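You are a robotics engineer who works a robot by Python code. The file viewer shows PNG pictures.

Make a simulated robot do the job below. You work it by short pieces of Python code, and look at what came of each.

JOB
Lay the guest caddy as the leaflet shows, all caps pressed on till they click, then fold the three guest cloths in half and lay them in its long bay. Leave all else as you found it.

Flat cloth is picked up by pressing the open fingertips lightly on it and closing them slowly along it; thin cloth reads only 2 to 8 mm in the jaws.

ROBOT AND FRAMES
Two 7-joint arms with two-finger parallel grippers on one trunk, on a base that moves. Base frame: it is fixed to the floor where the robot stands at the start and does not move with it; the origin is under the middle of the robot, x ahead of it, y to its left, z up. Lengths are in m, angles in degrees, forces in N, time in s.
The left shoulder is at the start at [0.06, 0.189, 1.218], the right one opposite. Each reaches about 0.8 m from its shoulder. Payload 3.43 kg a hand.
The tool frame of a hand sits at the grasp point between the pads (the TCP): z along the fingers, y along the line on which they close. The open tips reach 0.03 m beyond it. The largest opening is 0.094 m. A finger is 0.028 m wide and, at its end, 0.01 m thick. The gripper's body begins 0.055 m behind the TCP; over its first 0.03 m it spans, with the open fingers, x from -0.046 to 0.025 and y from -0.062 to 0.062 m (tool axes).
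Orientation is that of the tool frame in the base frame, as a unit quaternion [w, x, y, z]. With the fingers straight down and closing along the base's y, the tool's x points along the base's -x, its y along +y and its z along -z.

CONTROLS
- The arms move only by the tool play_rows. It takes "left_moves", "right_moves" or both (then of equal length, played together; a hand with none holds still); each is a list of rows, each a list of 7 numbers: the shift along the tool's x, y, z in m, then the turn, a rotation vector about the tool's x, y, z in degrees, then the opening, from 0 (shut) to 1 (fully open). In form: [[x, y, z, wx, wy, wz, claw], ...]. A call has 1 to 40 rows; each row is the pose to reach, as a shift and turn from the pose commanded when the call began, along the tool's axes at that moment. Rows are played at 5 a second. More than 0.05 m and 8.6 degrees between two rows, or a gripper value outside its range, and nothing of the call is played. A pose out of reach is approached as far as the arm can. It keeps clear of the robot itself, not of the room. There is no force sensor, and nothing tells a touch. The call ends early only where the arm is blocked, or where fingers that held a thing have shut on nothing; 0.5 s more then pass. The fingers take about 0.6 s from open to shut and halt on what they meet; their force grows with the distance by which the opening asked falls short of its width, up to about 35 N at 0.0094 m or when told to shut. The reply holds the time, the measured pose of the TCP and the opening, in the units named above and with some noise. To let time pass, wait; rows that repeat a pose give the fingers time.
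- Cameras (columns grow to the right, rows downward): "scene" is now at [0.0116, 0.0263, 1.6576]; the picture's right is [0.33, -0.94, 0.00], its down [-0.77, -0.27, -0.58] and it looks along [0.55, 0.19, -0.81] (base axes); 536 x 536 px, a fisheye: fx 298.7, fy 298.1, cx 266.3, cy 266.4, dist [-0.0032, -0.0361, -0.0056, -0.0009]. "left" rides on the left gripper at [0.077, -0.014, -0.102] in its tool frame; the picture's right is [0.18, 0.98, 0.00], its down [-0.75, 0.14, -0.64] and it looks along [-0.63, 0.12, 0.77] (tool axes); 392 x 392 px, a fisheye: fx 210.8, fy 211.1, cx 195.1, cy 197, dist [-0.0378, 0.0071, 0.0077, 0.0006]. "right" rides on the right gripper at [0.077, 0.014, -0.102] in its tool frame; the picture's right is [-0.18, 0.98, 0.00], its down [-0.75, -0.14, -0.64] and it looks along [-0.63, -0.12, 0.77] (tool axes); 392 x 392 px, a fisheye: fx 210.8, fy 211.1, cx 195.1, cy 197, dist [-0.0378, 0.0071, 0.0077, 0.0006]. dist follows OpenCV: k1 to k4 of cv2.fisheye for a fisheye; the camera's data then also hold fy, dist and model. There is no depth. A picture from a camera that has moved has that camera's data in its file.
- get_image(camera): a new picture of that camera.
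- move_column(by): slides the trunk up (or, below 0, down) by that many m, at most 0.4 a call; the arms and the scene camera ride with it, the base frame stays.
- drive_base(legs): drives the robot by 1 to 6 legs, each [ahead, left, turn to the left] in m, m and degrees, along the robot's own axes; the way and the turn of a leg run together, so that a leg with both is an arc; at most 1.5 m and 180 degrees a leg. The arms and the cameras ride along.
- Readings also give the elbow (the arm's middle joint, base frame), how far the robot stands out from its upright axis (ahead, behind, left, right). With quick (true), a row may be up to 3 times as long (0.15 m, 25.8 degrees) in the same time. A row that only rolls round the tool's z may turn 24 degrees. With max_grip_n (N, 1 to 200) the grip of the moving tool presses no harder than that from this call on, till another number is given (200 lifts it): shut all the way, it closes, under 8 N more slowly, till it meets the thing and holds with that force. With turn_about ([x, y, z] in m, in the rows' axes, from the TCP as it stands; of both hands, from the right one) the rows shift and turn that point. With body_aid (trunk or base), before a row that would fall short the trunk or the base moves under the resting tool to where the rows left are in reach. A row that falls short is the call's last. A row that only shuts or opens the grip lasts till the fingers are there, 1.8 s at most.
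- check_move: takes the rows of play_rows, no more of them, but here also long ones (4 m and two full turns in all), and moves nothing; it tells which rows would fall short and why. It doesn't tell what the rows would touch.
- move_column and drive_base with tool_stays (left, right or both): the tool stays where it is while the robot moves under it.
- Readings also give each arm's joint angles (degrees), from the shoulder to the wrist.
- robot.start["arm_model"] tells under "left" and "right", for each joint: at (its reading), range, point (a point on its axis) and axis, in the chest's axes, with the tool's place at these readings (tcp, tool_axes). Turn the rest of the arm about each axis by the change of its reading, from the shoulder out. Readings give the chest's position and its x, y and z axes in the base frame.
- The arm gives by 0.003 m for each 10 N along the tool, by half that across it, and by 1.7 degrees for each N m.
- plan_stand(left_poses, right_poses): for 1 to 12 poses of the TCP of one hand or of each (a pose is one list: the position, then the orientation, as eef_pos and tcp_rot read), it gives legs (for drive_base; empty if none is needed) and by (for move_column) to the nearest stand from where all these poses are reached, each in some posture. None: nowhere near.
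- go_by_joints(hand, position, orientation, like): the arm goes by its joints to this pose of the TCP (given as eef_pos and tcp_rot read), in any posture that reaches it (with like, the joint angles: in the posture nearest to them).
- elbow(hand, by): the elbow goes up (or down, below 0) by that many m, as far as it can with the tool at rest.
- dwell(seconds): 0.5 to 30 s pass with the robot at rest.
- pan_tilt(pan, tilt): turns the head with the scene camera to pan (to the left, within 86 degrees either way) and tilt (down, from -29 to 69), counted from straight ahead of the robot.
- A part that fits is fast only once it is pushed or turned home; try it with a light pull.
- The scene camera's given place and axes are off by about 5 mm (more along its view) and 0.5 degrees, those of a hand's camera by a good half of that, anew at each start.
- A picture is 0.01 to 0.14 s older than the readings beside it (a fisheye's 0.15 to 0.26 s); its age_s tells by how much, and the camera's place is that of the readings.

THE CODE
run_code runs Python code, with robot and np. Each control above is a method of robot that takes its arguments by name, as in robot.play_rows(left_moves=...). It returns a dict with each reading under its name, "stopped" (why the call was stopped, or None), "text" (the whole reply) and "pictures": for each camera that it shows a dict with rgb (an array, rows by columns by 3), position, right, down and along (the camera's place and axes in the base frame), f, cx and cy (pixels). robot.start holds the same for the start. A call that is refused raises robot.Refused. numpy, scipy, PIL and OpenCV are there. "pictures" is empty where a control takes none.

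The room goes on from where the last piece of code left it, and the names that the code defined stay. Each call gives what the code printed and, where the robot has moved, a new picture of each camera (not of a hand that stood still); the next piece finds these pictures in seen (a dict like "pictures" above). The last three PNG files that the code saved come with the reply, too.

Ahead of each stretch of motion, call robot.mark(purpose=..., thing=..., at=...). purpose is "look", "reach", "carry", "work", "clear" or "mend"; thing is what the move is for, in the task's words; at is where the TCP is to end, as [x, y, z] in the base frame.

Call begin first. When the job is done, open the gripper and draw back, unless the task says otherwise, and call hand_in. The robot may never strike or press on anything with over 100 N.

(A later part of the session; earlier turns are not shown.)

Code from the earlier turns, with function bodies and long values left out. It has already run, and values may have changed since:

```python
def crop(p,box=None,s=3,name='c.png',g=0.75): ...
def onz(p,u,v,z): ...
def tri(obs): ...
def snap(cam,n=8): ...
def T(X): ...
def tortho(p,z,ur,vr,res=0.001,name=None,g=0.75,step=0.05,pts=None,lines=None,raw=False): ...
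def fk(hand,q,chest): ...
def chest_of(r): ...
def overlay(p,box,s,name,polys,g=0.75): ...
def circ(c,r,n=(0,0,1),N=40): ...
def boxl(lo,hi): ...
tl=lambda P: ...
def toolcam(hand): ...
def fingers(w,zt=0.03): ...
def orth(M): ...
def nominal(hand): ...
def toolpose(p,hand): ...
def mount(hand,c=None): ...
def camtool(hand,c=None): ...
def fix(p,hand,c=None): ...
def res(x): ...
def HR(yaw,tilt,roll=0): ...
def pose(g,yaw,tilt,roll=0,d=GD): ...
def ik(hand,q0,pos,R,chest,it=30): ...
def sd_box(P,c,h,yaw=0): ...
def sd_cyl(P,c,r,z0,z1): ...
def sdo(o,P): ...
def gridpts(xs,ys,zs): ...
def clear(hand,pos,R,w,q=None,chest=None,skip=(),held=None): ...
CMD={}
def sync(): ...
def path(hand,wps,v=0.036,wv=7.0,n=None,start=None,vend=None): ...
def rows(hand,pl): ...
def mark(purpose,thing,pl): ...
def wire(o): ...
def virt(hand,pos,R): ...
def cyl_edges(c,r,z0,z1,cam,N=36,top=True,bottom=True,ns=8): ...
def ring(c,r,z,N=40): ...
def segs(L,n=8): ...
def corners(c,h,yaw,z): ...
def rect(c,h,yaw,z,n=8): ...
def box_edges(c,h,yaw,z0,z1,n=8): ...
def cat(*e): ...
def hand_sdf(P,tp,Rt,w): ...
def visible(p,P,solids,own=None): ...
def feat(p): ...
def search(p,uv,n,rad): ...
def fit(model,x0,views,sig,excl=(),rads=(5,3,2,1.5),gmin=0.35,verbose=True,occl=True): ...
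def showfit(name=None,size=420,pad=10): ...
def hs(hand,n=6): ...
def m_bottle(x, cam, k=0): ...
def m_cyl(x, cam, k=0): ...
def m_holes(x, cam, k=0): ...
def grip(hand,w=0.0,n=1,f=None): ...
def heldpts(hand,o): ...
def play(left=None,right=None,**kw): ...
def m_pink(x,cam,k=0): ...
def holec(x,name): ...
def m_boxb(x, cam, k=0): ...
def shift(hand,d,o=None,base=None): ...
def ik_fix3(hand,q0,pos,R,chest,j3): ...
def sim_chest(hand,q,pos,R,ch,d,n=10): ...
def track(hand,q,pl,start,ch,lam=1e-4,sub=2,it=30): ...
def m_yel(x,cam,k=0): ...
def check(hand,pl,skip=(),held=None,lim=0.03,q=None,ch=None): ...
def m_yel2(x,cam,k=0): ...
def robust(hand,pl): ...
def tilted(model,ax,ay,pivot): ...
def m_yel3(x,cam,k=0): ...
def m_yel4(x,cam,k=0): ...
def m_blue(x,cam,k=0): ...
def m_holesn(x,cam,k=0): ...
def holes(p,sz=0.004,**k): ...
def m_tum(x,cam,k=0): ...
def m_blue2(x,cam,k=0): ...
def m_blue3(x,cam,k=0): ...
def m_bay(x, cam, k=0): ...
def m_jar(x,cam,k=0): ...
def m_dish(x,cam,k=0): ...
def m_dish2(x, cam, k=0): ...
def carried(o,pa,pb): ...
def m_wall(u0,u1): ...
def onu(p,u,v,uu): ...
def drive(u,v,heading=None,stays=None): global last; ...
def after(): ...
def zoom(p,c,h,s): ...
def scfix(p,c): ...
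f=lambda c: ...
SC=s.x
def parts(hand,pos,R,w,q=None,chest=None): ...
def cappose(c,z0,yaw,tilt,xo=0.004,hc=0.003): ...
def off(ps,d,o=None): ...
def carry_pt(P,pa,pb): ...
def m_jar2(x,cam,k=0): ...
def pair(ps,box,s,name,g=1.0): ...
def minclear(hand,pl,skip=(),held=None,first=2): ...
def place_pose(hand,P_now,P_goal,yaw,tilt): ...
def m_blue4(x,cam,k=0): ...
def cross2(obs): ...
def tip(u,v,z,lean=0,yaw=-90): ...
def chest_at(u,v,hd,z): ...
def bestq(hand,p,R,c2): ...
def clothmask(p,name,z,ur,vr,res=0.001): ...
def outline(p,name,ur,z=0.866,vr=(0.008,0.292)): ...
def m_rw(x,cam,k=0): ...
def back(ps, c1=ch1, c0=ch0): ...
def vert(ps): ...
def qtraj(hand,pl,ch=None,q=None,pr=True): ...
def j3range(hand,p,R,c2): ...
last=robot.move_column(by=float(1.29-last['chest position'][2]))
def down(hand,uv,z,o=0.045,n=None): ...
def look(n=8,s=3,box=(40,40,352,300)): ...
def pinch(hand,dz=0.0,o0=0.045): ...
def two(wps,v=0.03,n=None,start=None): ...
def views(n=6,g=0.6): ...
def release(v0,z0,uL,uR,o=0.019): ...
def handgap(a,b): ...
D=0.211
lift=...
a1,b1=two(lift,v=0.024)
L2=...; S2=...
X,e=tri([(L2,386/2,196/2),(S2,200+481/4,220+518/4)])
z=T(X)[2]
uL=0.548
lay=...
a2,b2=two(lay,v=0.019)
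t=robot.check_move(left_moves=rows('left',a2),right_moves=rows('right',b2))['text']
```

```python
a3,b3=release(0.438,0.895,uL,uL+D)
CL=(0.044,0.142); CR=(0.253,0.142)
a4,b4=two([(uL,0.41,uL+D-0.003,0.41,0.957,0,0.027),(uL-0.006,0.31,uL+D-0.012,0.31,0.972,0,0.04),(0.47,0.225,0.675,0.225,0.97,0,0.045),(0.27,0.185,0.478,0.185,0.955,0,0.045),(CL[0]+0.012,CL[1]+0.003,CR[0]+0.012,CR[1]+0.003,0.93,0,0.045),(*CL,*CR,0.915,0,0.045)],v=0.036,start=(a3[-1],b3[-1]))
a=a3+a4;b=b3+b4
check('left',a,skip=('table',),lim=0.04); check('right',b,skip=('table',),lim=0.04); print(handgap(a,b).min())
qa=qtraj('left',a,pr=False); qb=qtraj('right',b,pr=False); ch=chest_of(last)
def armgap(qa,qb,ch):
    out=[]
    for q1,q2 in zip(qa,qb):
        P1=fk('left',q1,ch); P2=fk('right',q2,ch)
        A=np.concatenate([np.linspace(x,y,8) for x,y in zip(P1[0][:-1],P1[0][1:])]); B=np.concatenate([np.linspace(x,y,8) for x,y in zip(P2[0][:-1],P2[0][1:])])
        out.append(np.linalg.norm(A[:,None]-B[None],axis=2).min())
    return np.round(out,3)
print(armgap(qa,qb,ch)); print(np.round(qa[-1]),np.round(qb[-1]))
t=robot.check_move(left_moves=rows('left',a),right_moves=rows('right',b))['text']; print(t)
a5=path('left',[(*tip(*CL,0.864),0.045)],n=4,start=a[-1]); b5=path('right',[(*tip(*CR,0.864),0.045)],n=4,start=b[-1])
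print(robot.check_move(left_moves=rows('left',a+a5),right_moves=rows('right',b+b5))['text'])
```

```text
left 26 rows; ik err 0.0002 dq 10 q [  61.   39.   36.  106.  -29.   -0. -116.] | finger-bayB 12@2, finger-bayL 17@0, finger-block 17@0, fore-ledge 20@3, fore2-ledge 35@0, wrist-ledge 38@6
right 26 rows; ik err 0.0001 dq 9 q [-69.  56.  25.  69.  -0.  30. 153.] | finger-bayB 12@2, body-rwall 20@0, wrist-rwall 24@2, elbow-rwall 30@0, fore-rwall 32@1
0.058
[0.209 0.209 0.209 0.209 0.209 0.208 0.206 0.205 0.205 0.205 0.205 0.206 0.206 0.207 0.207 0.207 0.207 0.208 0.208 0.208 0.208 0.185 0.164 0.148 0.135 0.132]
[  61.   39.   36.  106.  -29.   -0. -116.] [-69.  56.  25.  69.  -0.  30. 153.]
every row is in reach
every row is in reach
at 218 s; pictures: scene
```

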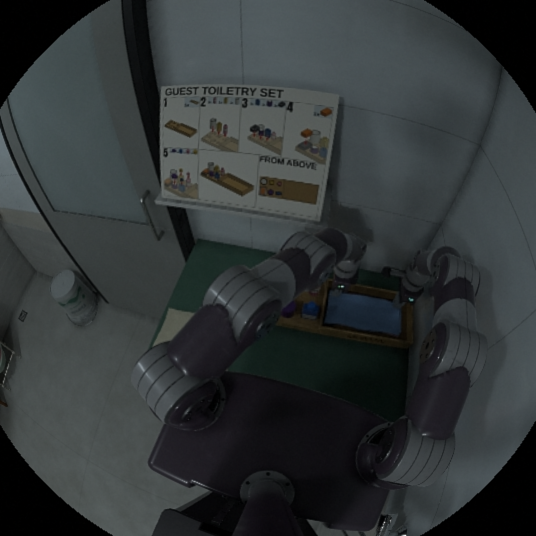

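```python
k=len(a3)+2
mark('clear','blue guest cloth',a[:k])
# one flowing call: release and draw out; then the reach
r=play(left=a[:k],right=b[:k])
a4,b4=two([(uL-0.006,0.31,uL+D-0.012,0.31,0.972,0,0.04),(0.47,0.225,0.675,0.225,0.97,0,0.045),(0.27,0.19,0.478,0.19,0.955,0,0.045),(CL[0]+0.012,CL[1]+0.003,CR[0]+0.012,CR[1]+0.003,0.93,0,0.045),(*CL,*CR,0.915,0,0.045)],v=0.036)
print(T(CMD['left'][0]))
check('left',a4,skip=('table',),lim=0.04); check('right',b4,skip=('table',),lim=0.04)
t=robot.check_move(left_moves=rows('left',a4),right_moves=rows('right',b4))['text']; print(t)
if 'every row' in t and minclear('left',a4,('table',),first=0)>0.012 and minclear('right',b4,('table',),first=0)>0.012:
    mark('reach','cream guest cloth',tip(*CL,0.864)[0])
    r=play(left=a4,right=b4)
    L3=hs('left',8); R3=hs('right',8); S3=scfix(snap('scene',8),SC)
    tortho(L3,0.866,(-0.08,0.22),(-0.02,0.32),0.0005,'a.png',g=0.7); tortho(R3,0.866,(0.10,0.40),(-0.02,0.32),0.0005,'b.png',g=0.7); tortho(S3,0.892,(0.28,0.86),(0.25,0.55),0.0005,'s.png',g=0.6)
```

```text
left t 220.7 G [0.548  0.3945 0.9745] err mm [ 0.2 -1.9  1.7] deg [ 0.   0.1 -0.1] w 0.0292 q [-26.1, 51.5, 29.9, 56.1, -0.2, 42.4, -57.9]
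right t 220.7 G [0.7545 0.3956 0.9741] err mm [-0.4 -1.1  1.3] deg [-0.   0.1 -0.1] w 0.0284 q [5.7, 51.4, 21.6, 72.0, 0.1, 34.8, 78.4]
[0.5478 0.3963 0.9909]
left 20 rows; ik err 0.0002 dq 10 q [  61.   19.   69.   82.    1.   11. -146.] | 
right 20 rows; ik err 0.0001 dq 8 q [-69.  56.  25.  69.  -0.  30. 153.] | body-rwall 25@0, wrist-rwall 29@0, elbow-rwall 32@0, fore-rwall 37@0
every row is in reach
left t 225.8 G [0.0426 0.1418 0.9267] err mm [-1.3 -0.1 -0.3] deg [-0.1  0.  -0.1] w 0.0461 q [60.7, 36.8, 36.5, 106.6, -36.4, 0.1, -108.6]
right t 225.8 G [0.2524 0.1423 0.9266] err mm [-0.5  0.3 -0.4] deg [ 0.   0.1 -0.1] w 0.0455 q [-68.7, 55.8, 22.1, 73.6, 0.0, 28.2, 152.9]
at 226 s; pictures: scene, right, left, a.png, b.png, s.png
```

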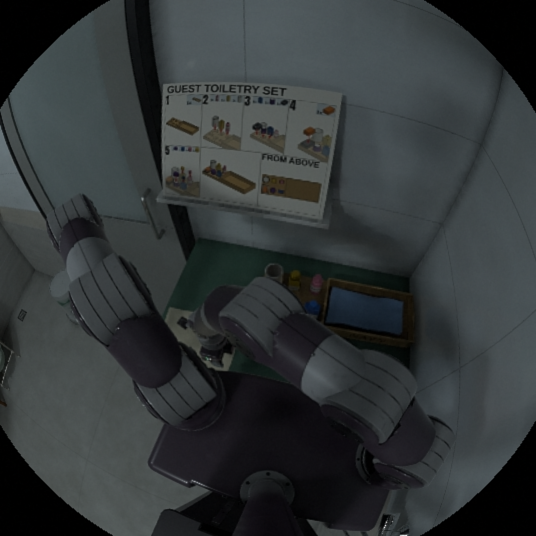

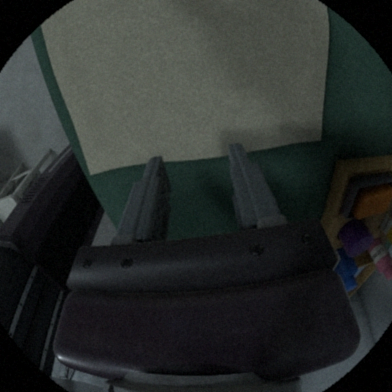

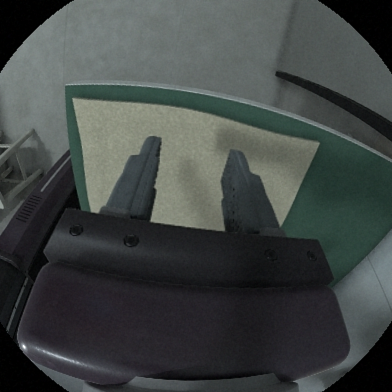

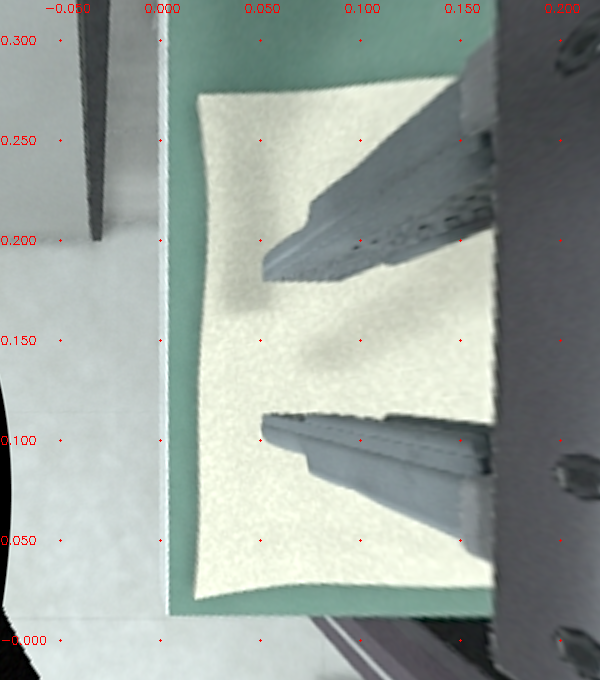

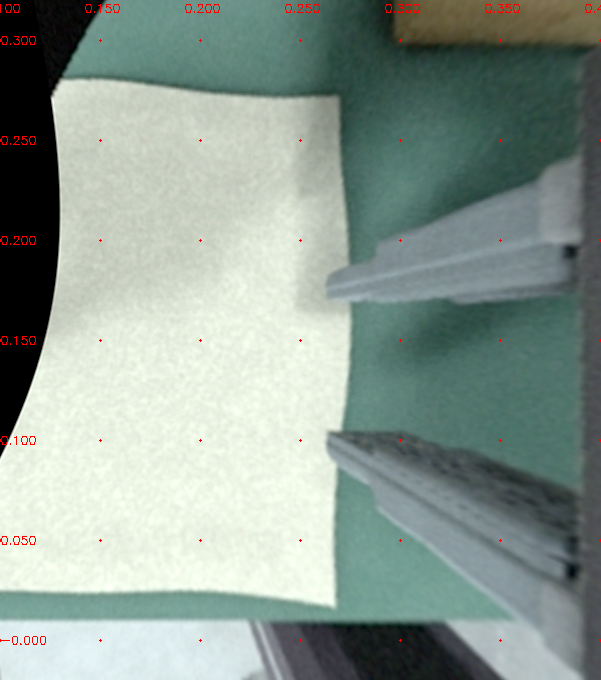

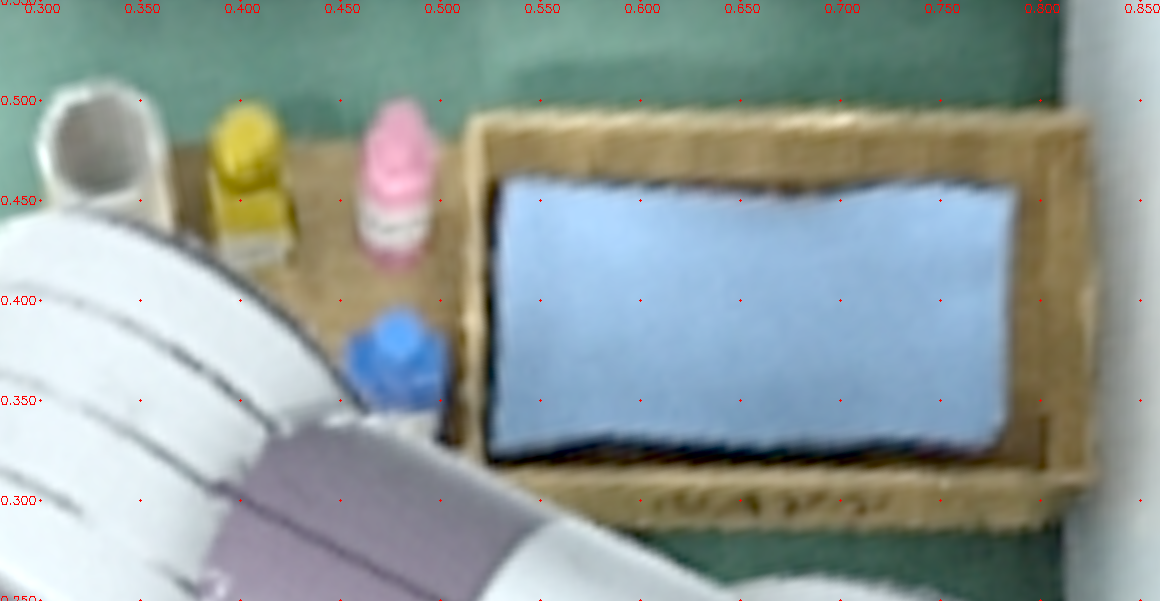

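```python
CL=(0.045,0.1445); CR=(0.252,0.142)
a=[(*tip(*CL,z),0.045) for z in(0.903,0.885,0.872,0.866,0.8634)]; b=[(*tip(*CR,z),0.045) for z in(0.903,0.885,0.872,0.866,0.864)]
t=robot.check_move(left_moves=rows('left',a),right_moves=rows('right',b))['text']; print(t)
if 'every row' in t:
    mark('reach','cream guest cloth',a)
    r=play(left=a,right=b)
    p_=look(4)
```

```text
every row is in reach
left t 227.4 G [0.0445 0.144  0.8765] err mm [-0.5 -0.5  1.1] deg [-0.1  0.  -0.1] w 0.0436 q [60.2, 38.8, 51.2, 89.9, -36.9, 0.1, -107.5]
right t 227.4 G [0.2512 0.1427 0.8783] err mm [-0.8  0.7  2.3] deg [ 0.1  0.1 -0.1] w 0.0434 q [-68.7, 64.4, 21.8, 67.2, -0.1, 26.4, 153.1]
left err [-0.5  -0.46  1.08] tip [0.0445 0.144  0.8645] w None
right err [-0.75  0.7   2.32] tip [0.2512 0.1427 0.8663] w None
at 227 s; pictures: scene, right, left, a.png, b.png
```

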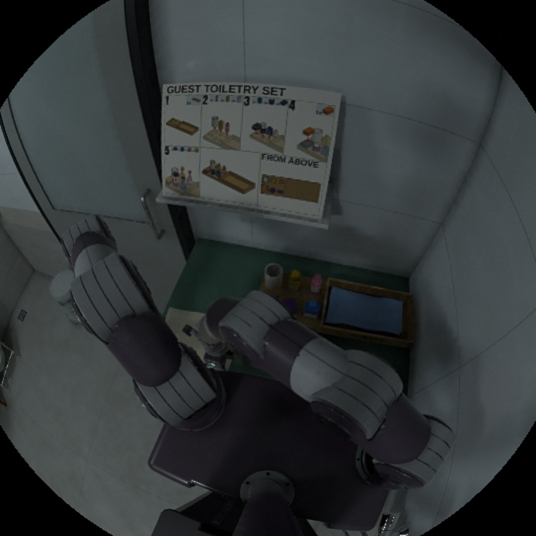

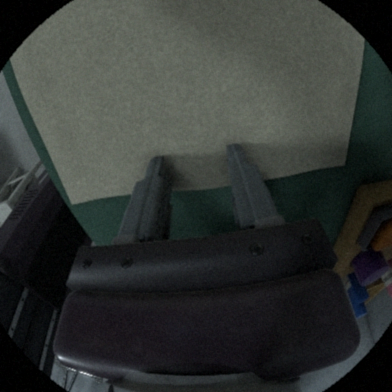

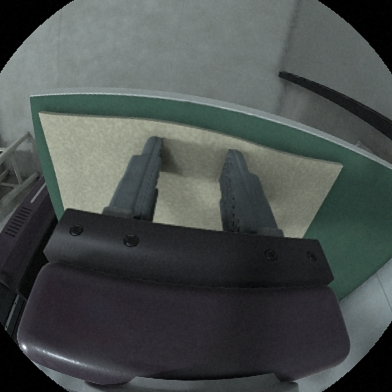

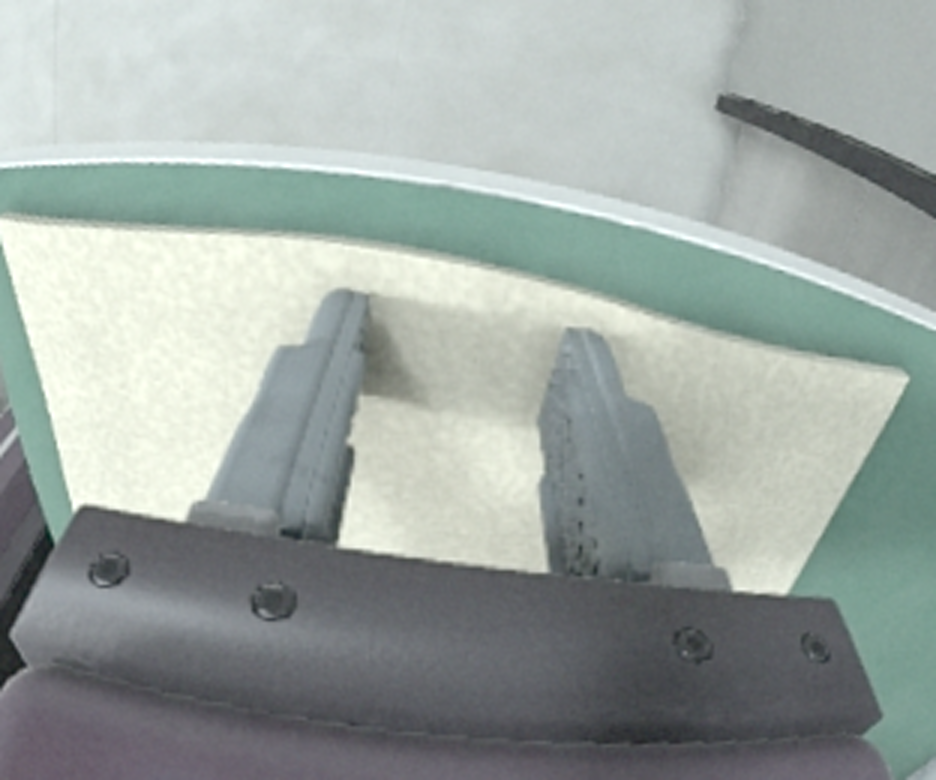

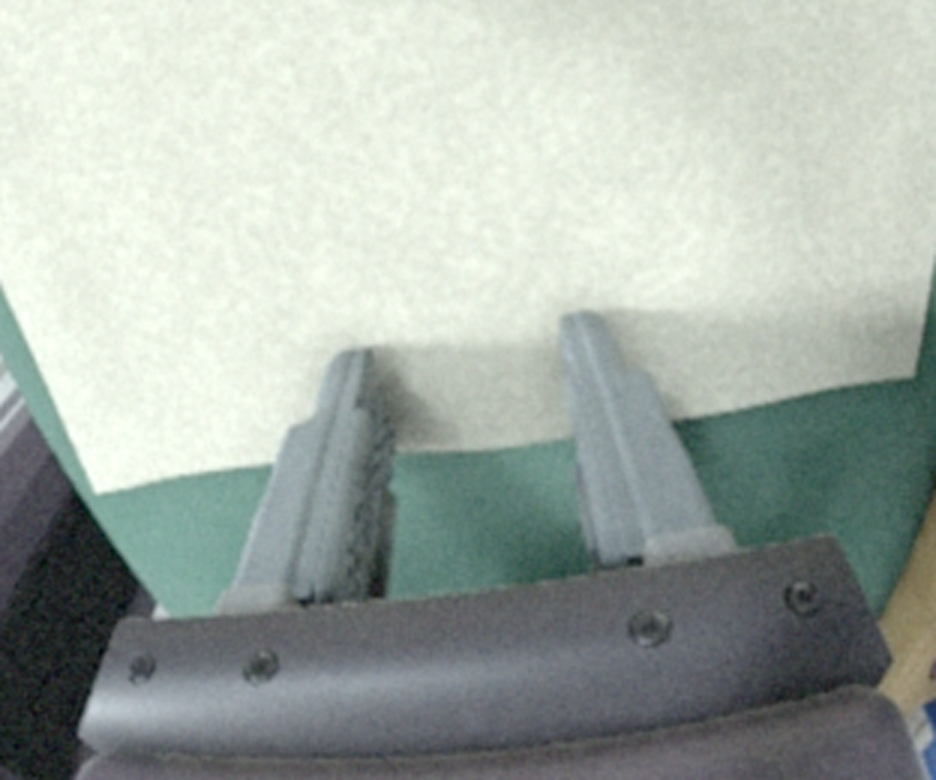

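```python
a=pinch('left',0.0); b=pinch('right',0.0005)
mark('work','cream guest cloth',a)
r=play(left=a,right=b)
L3=hs('left',4); R3=hs('right',4)
tortho(L3,0.866,(-0.04,0.18),(-0.02,0.32),0.0005,'a.png',g=0.8); tortho(R3,0.866,(0.10,0.34),(-0.02,0.32),0.0005,'b.png',g=0.8)
```

```text
left t 235.4 G [0.0442 0.1445 0.8763] err mm [-0.8  0.1  0.9] deg [-0.  -0.  -0.1] w 0.0063 q [60.2, 38.9, 51.0, 90.0, -36.9, 0.0, -107.4]
right t 235.4 G [0.2507 0.1425 0.8787] err mm [-1.2  0.5  2.2] deg [-0.1  0.2 -0.2] w 0.0059 q [-68.7, 64.3, 21.8, 67.3, 0.4, 26.4, 152.5]
at 235 s; pictures: scene, right, left, a.png, b.png
```

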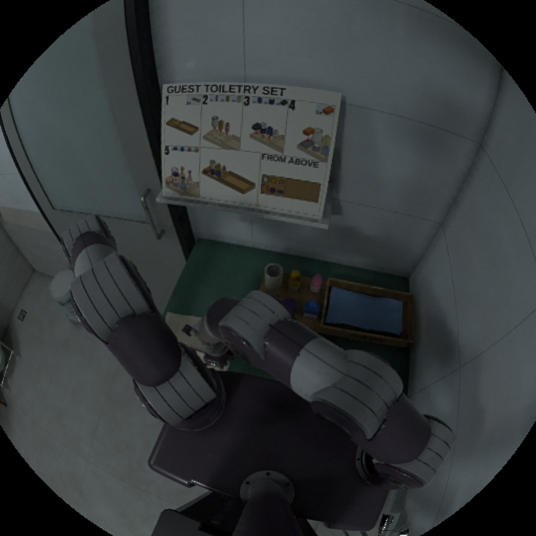

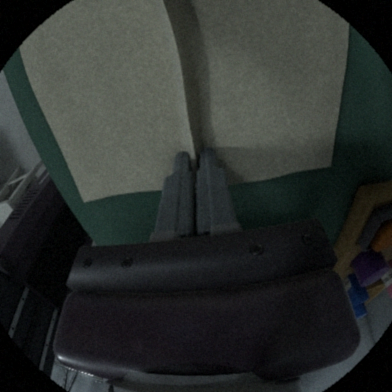

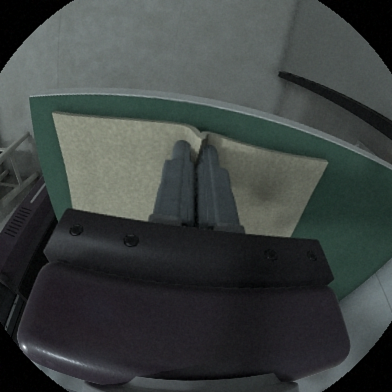

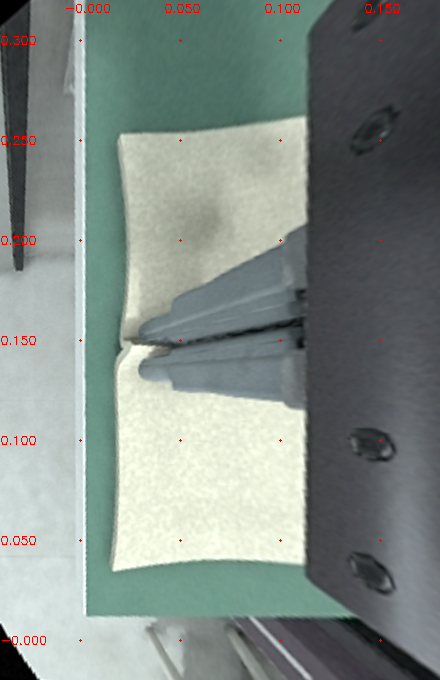

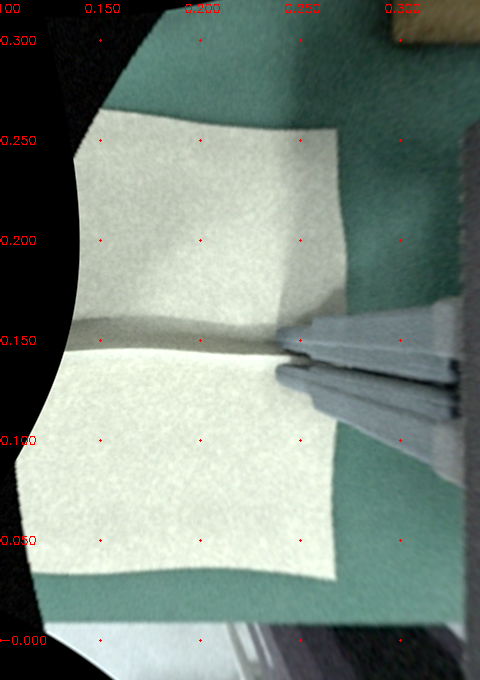

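```python
D=0.207; uL=0.552
lift=[(0.045,0.1445,0.252,0.142,0.90,0,0),(0.052,0.148,0.259,0.146,0.968,0,0),(0.11,0.17,0.317,0.169,1.005,0,0),(0.31,0.205,0.31+D,0.205,1.008,0,0),(uL,0.245,uL+D,0.245,1.008,0,0)]
a1,b1=two(lift,v=0.028)
check('left',a1,skip=('table',),lim=0.04); check('right',b1,skip=('table',),lim=0.04); robust('left',a1)
qa=qtraj('left',a1,pr=False); qb=qtraj('right',b1,pr=False); print(armgap(qa,qb,chest_of(last)).min())
lay=[(uL,0.31,uL+D,0.31,0.997,0,0),(uL,0.377,uL+D,0.377,0.971,0,0),(uL,0.42,uL+D,0.42,0.938,0,0),(uL,0.438,uL+D,0.438,0.904,0,0)]
a2,b2=two(lay,v=0.019,start=(a1[-1],b1[-1]))
print(len(a1),len(a2))
t=robot.check_move(left_moves=rows('left',a1),right_moves=rows('right',b1))['text']; print(t)
if 'every row' in t:
    mark('work','cream guest cloth',a1)
    r=play(left=a1,right=b1)
    L2,R2,S2=views()
```

```text
left 24 rows; ik err 0.0008 dq 22 q [-39.  49.  -7. 117.  -0.  21. -45.] | 
right 24 rows; ik err 0.0002 dq 5 q [ 12.  23.  32. 107.   0.  18.  72.] | body-rwall 20@23, wrist-rwall 24@23, elbow-rwall 25@23, fore-rwall 32@23, fore2-rwall 36@23
  robust [([-9.0, -0.0, 21.0], np.float64(0.0008), 22), ([-4.0, -0.0, 22.0], np.float64(0.0024), 16), ([-0.0, 0.0, 22.0], np.float64(0.0032), 13)]
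0.134
24 14
every row is in reach
left t 241.6 G [0.5513 0.2444 1.0194] err mm [-0.7 -0.6 -0.6] deg [ 0.1  0.  -0.1] w 0.0059 q [-38.6, 47.5, -6.1, 117.3, -0.4, 21.1, -45.3]
right t 241.6 G [0.7588 0.2445 1.0198] err mm [-0.3 -0.6 -0.2] deg [ 0.  -0.1 -0.1] w 0.0059 q [11.6, 22.6, 31.9, 108.1, -0.6, 17.2, 73.1]
at 242 s; pictures: scene, right, left, a.png, b.png, s.png
```

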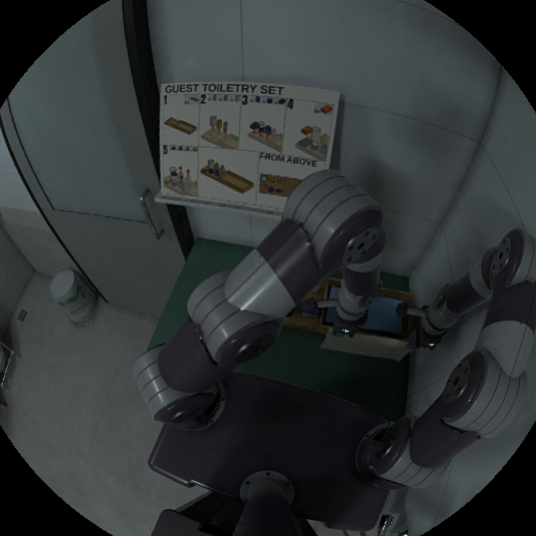

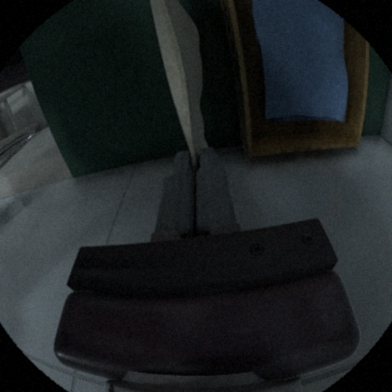

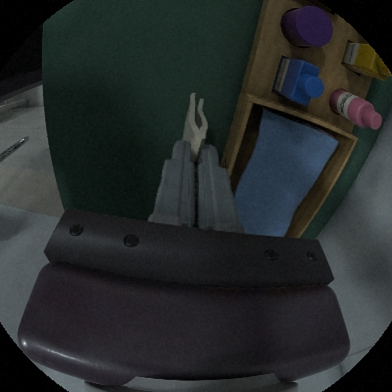

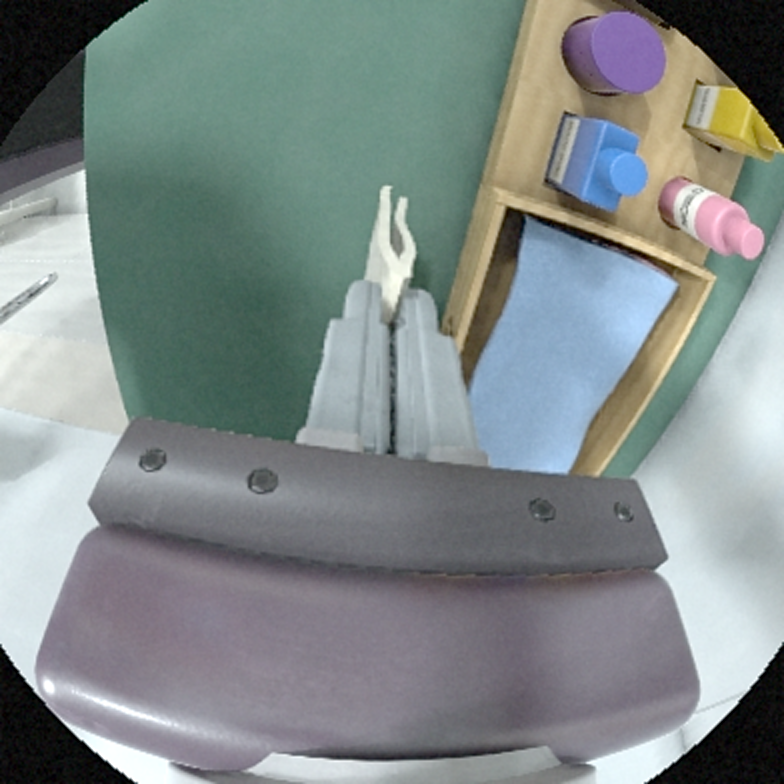

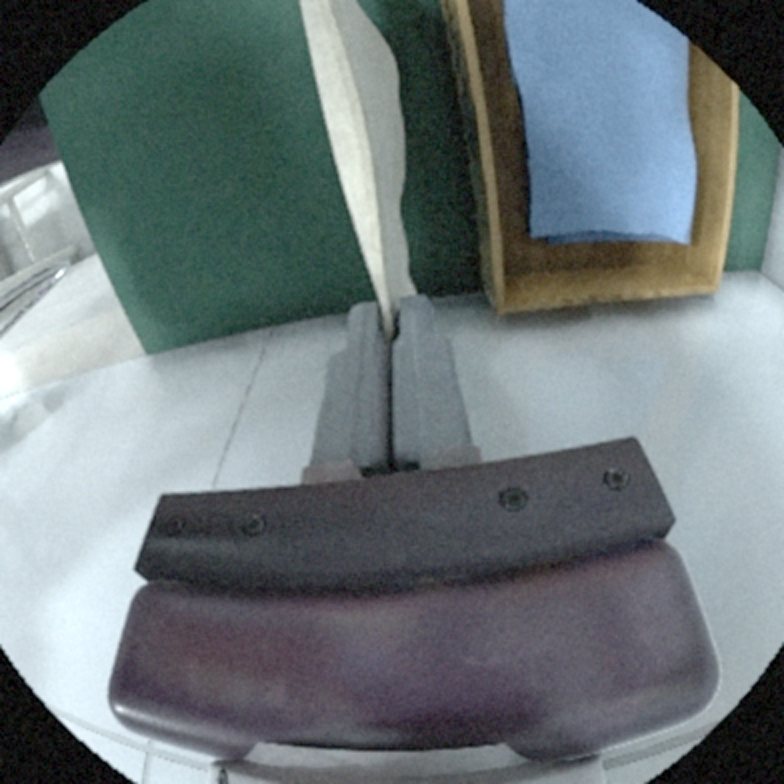

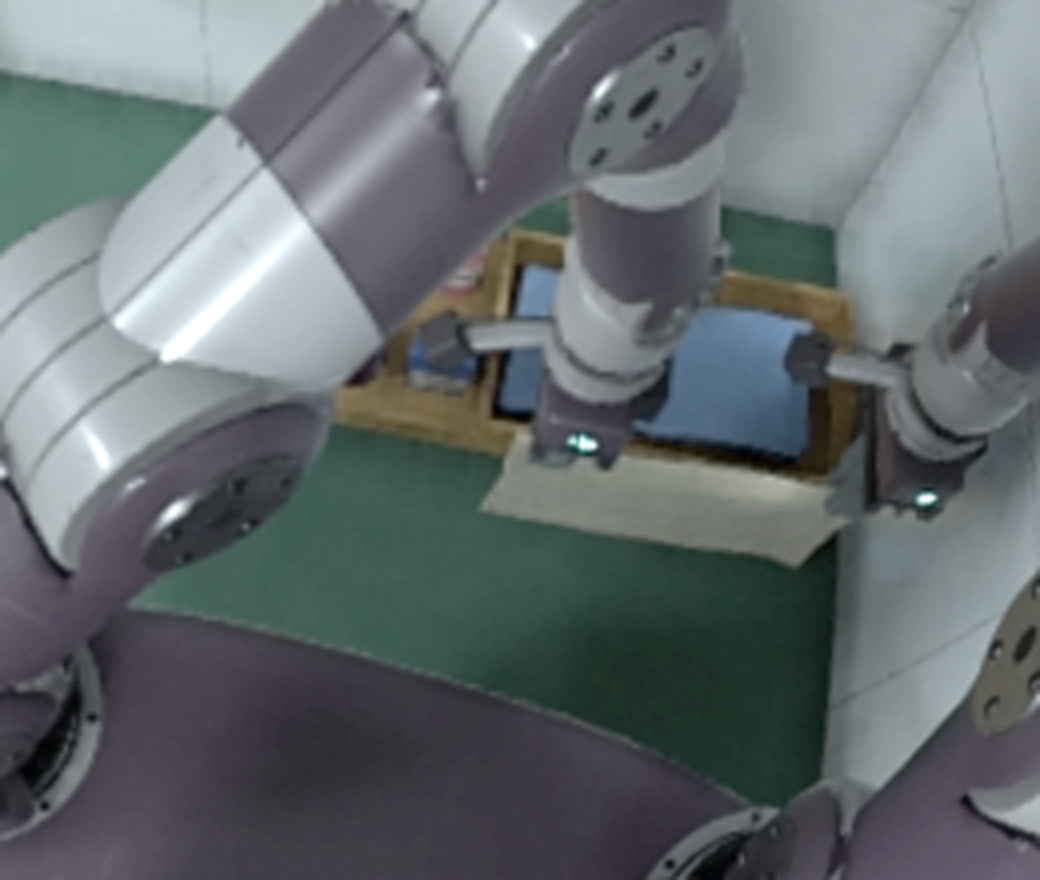

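```python
X,e=tri([(L2,387/2,186/2),(S2,200+481/4,220+510/4)]); print(T(X),e)
a2,b2=two(lay,v=0.019)
ql=check('left',a2,skip=('table',),lim=0.05); check('right',b2,skip=('table',),lim=0.04)
t=robot.check_move(left_moves=rows('left',a2),right_moves=rows('right',b2))['text']; print(t)
m=minclear('left',a2,('table',),first=0); print(m)
if 'every row' in t and m>0.014 and T(X)[0]>0.522:
    mark('carry','cream guest cloth',a2)
    r=play(left=a2,right=b2)
    L3,R3,S3=views()
```

```text
[0.5276 0.2405 0.8867] [array([-0. , -0.3]), array([ 0.1, -0. ])]
left 14 rows; ik err 0.0001 dq 5 q [-24.  86. -14.  63.   0.  45. -60.] | finger-bayL 21@13, finger-bayB 22@13, finger-block 23@13, fore-ledge 25@13, fore2-ledge 36@13, wrist-ledge 42@9, elbow-ledge 44@13, finger-pink 45@12, body-pneck 47@13, fore-leaflet 47@13, cam-pneck 49@13, elbow-leaflet 49@13
right 14 rows; ik err 0.0001 dq 5 q [ 5. 69. 14. 56. -0. 41. 79.] | body-rwall 20@10, finger-bayB 22@13, wrist-rwall 24@0, elbow-rwall 25@0, fore-rwall 32@0, fore2-rwall 35@0
every row is in reach
0.021000000000000022
left t 245.1 G [0.5517 0.4373 0.9164] err mm [-0.3 -0.7  0.4] deg [ 0.1  0.1 -0.1] w 0.0059 q [-24.0, 84.0, -11.7, 63.5, -0.2, 43.9, -60.1]
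right t 245.1 G [0.7585 0.4377 0.9165] err mm [-0.6 -0.3  0.5] deg [-0.1 -0.2 -0.1] w 0.0059 q [5.1, 68.4, 14.3, 56.8, -0.3, 40.3, 79.3]
at 245 s; pictures: scene, right, left, a.png, b.png, s.png
```

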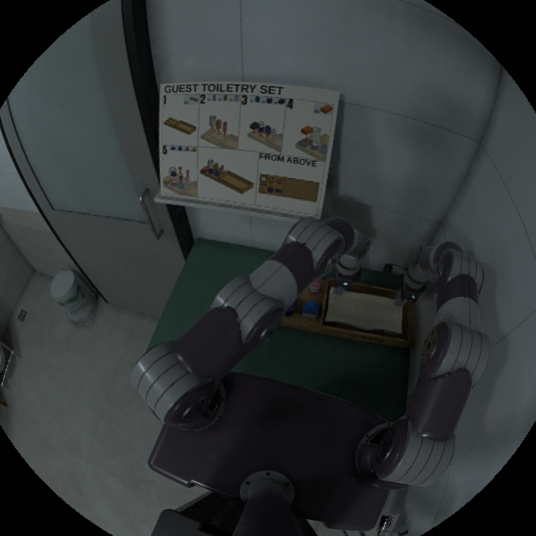

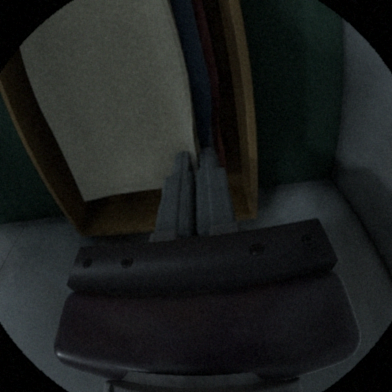

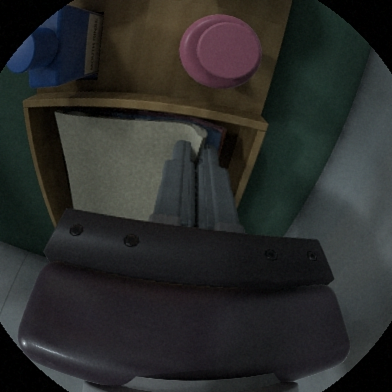

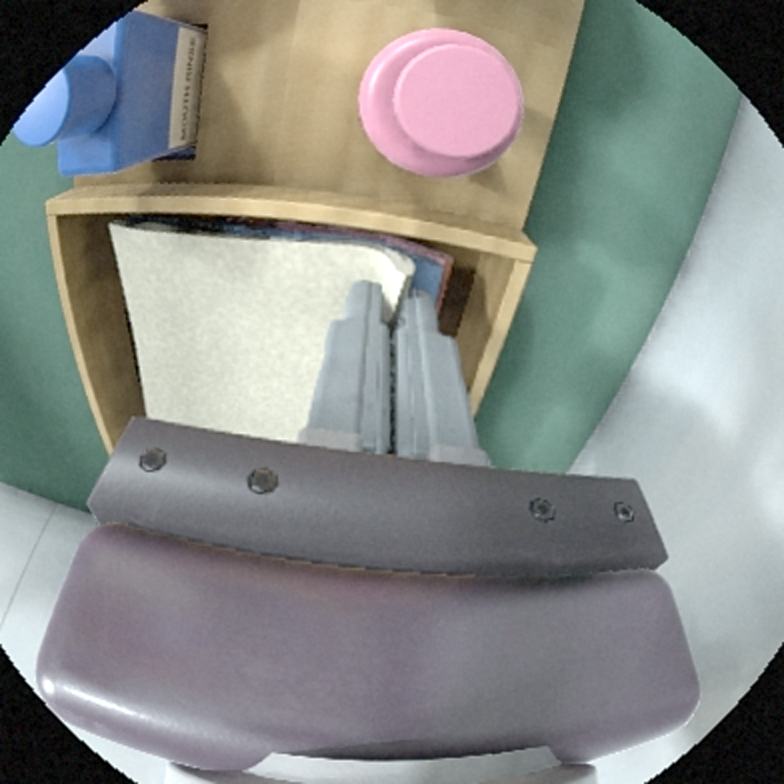

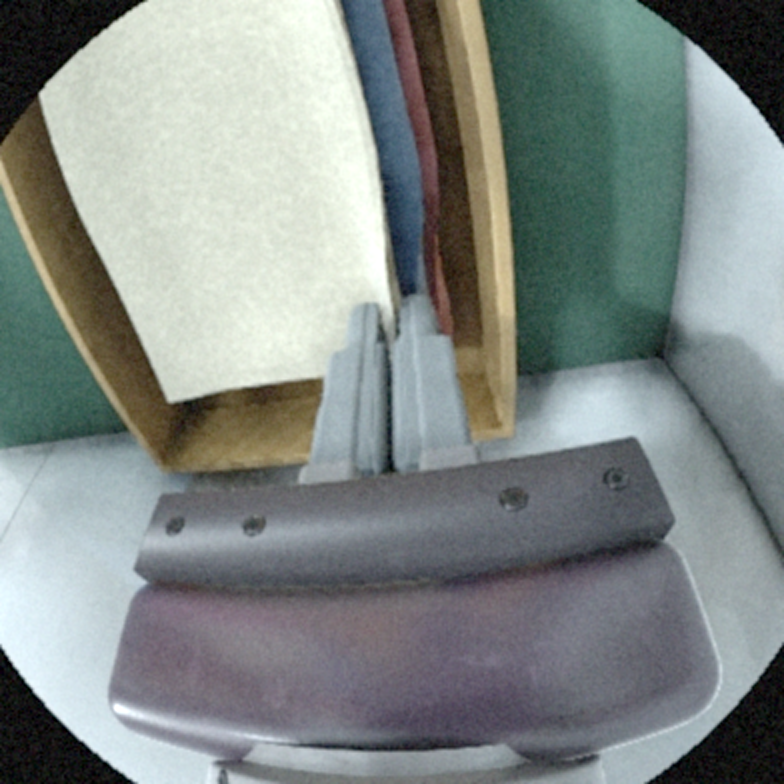

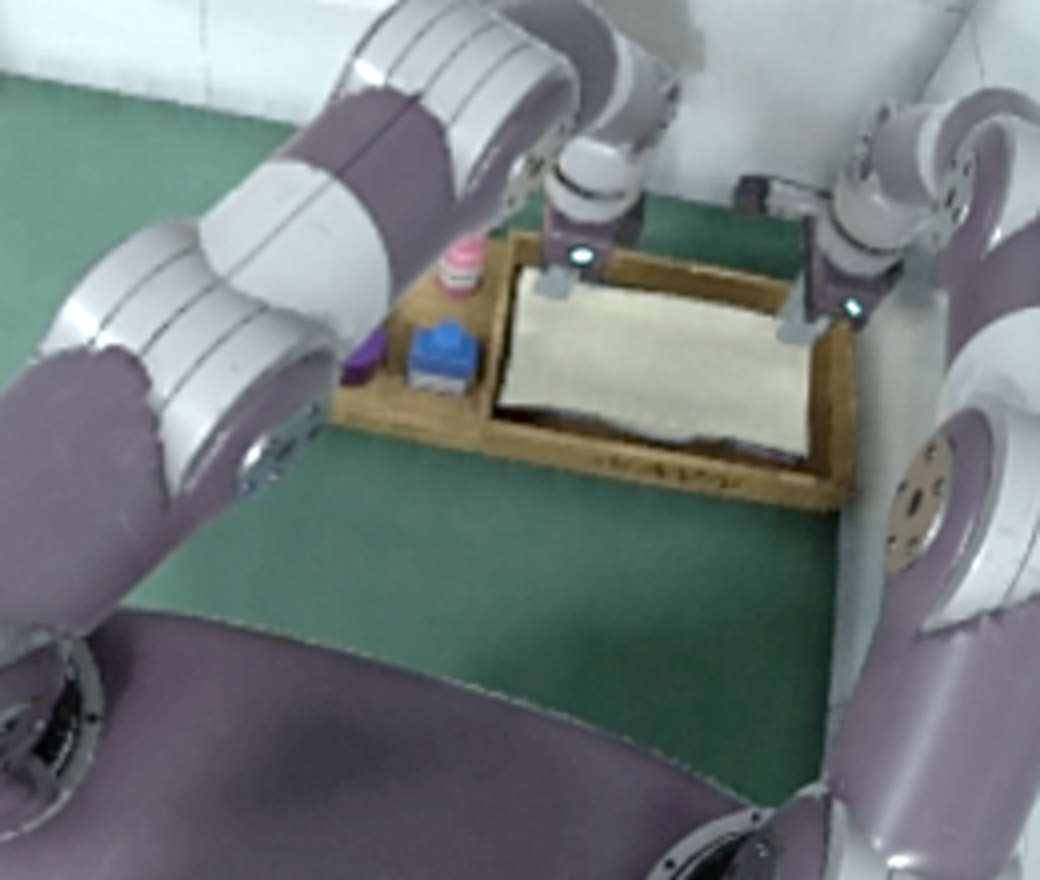

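```python
a3,b3=release(0.438,0.904,uL,uL+D)
a4,b4=two([(uL,0.41,uL+D-0.003,0.41,0.965,0,0.03),(uL-0.01,0.31,uL+D-0.014,0.31,0.995,0,0.07),(0.49,0.19,0.715,0.19,1.02,0,0.094)],v=0.034,start=(a3[-1],b3[-1]))
a=a3+a4;b=b3+b4
check('left',a,skip=('table',),lim=0.04); check('right',b,skip=('table',),lim=0.04); print(handgap(a,b).min())
t=robot.check_move(left_moves=rows('left',a),right_moves=rows('right',b))['text']; print(t)
if 'every row' in t and minclear('left',a,('table',),first=0)>0.01:
    mark('clear','cream guest cloth',a)
    r=play(left=a,right=b)
    L3,R3,S3=views(8)
```

```text
left 15 rows; ik err 0.0001 dq 9 q [-37.  36.   1. 133.   0.  10. -47.] | finger-bayB 14@2, finger-bayL 21@0, fore-ledge 23@3, finger-block 25@0, fore2-ledge 37@0
right 15 rows; ik err 0.0001 dq 8 q [  6.  12.  37. 120.  -0.  11.  79.] | finger-bayB 14@2, body-rwall 20@0, wrist-rwall 24@2, elbow-rwall 31@0, fore-rwall 32@1
0.055
every row is in reach
left t 248.6 G [0.4891 0.1892 1.0323] err mm [-0.9 -0.9  0.3] deg [ 0. -0.  0.] w 0.0914 q [-37.5, 33.2, 5.0, 131.2, -0.4, 10.4, -46.2]
right t 248.6 G [0.7144 0.1891 1.0319] err mm [-0.7 -0.9 -0.1] deg [-0.1 -0.2  0.1] w 0.0914 q [6.0, 11.7, 37.3, 120.0, -1.2, 11.0, 79.1]
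at 249 s; pictures: scene, right, left, a.png, b.png, s.png
```

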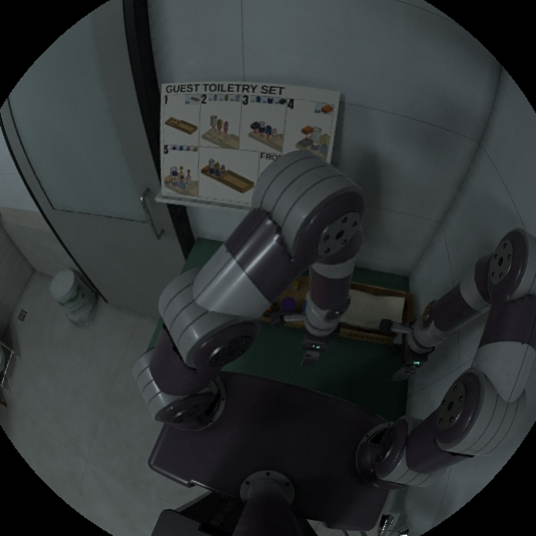

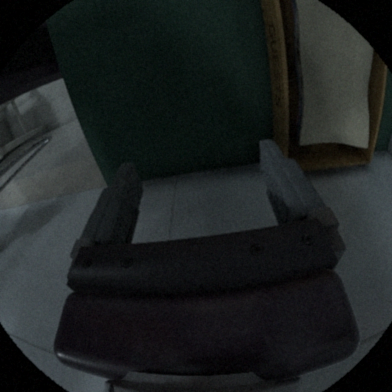

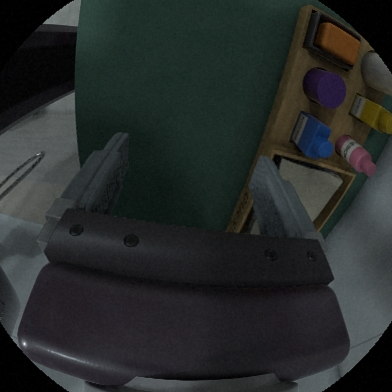

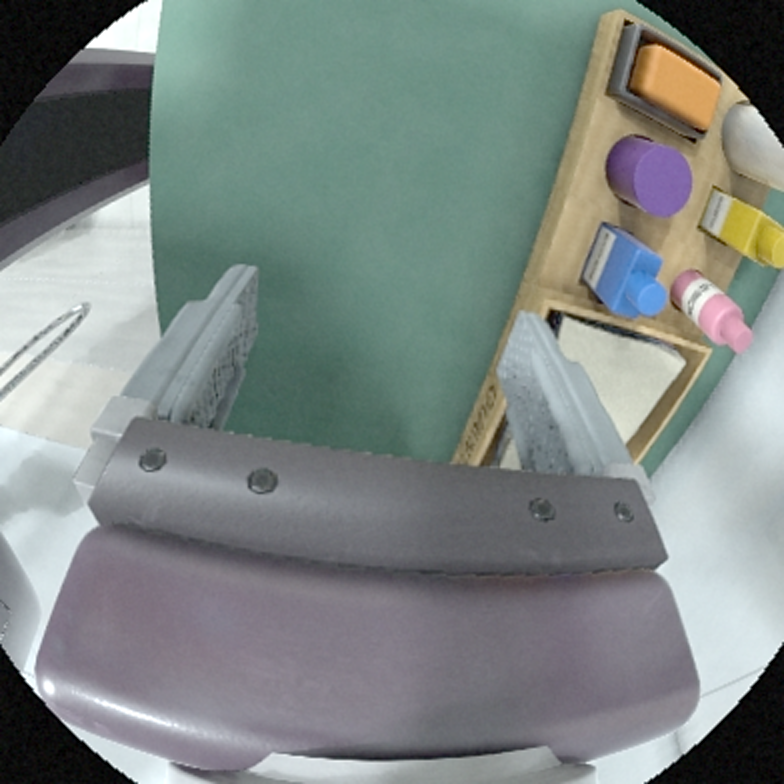

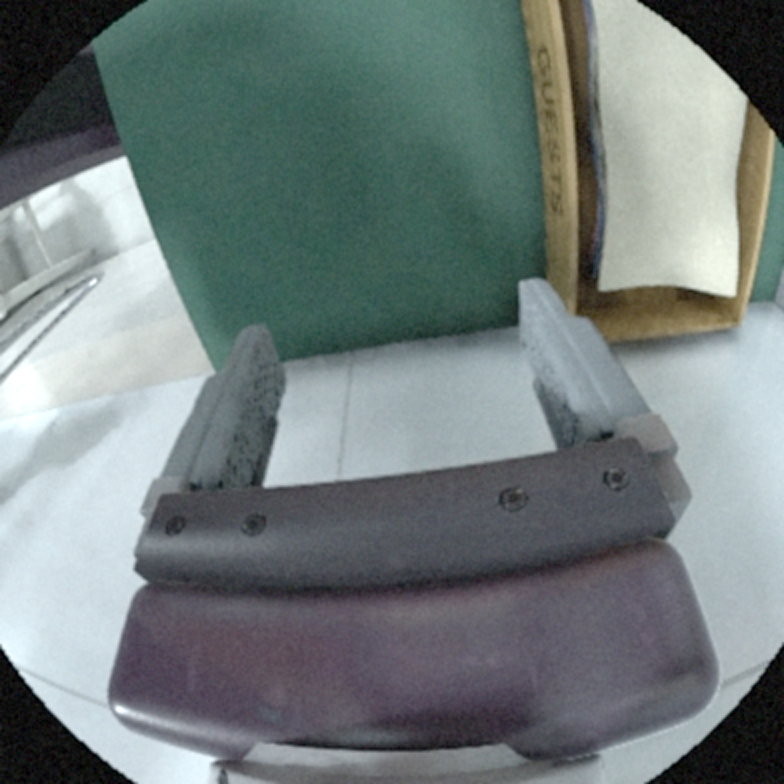

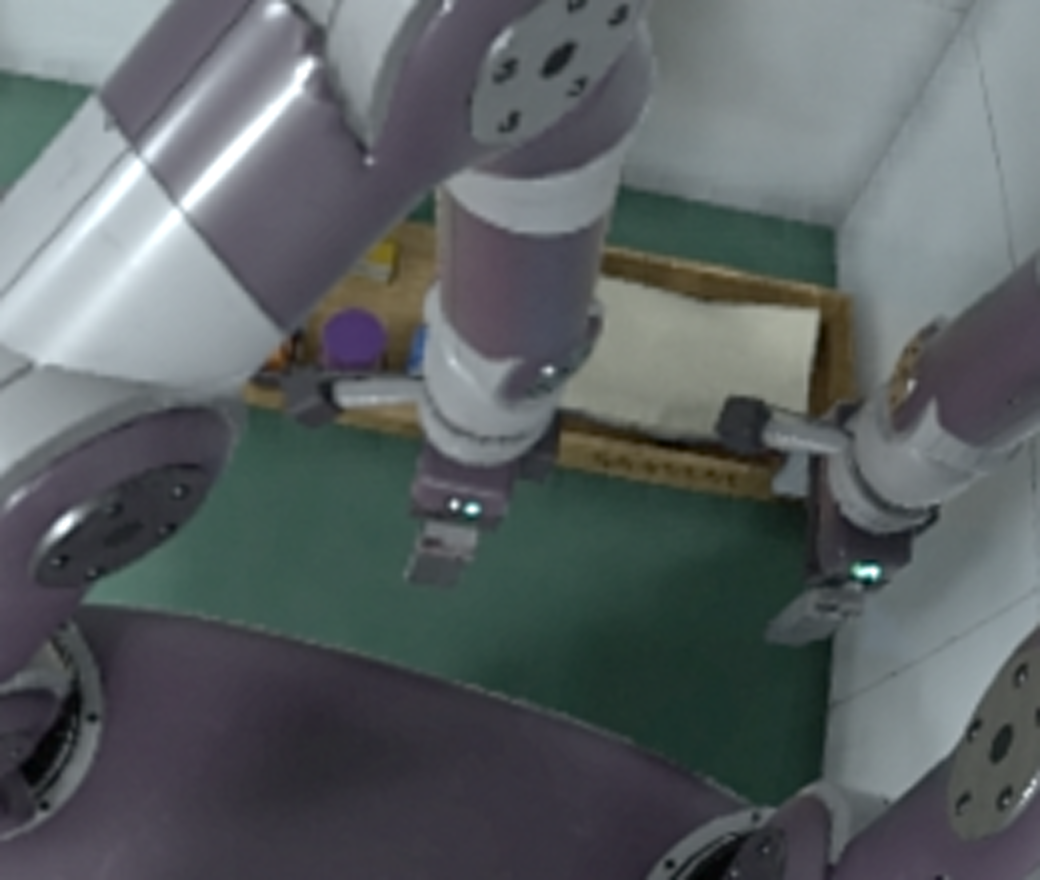

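```python
L3=hs('left',12); R3=hs('right',12)
tortho(L3,0.90,(0.28,0.66),(0.26,0.60),0.0004,'a.png',g=0.6); tortho(R3,0.90,(0.50,0.86),(0.26,0.52),0.0004,'b.png',g=0.6)
crop(R3,(250,0,392,180),6,'s.png',0.55)
```

```text
at 249 s; pictures: a.png, b.png, s.png
```

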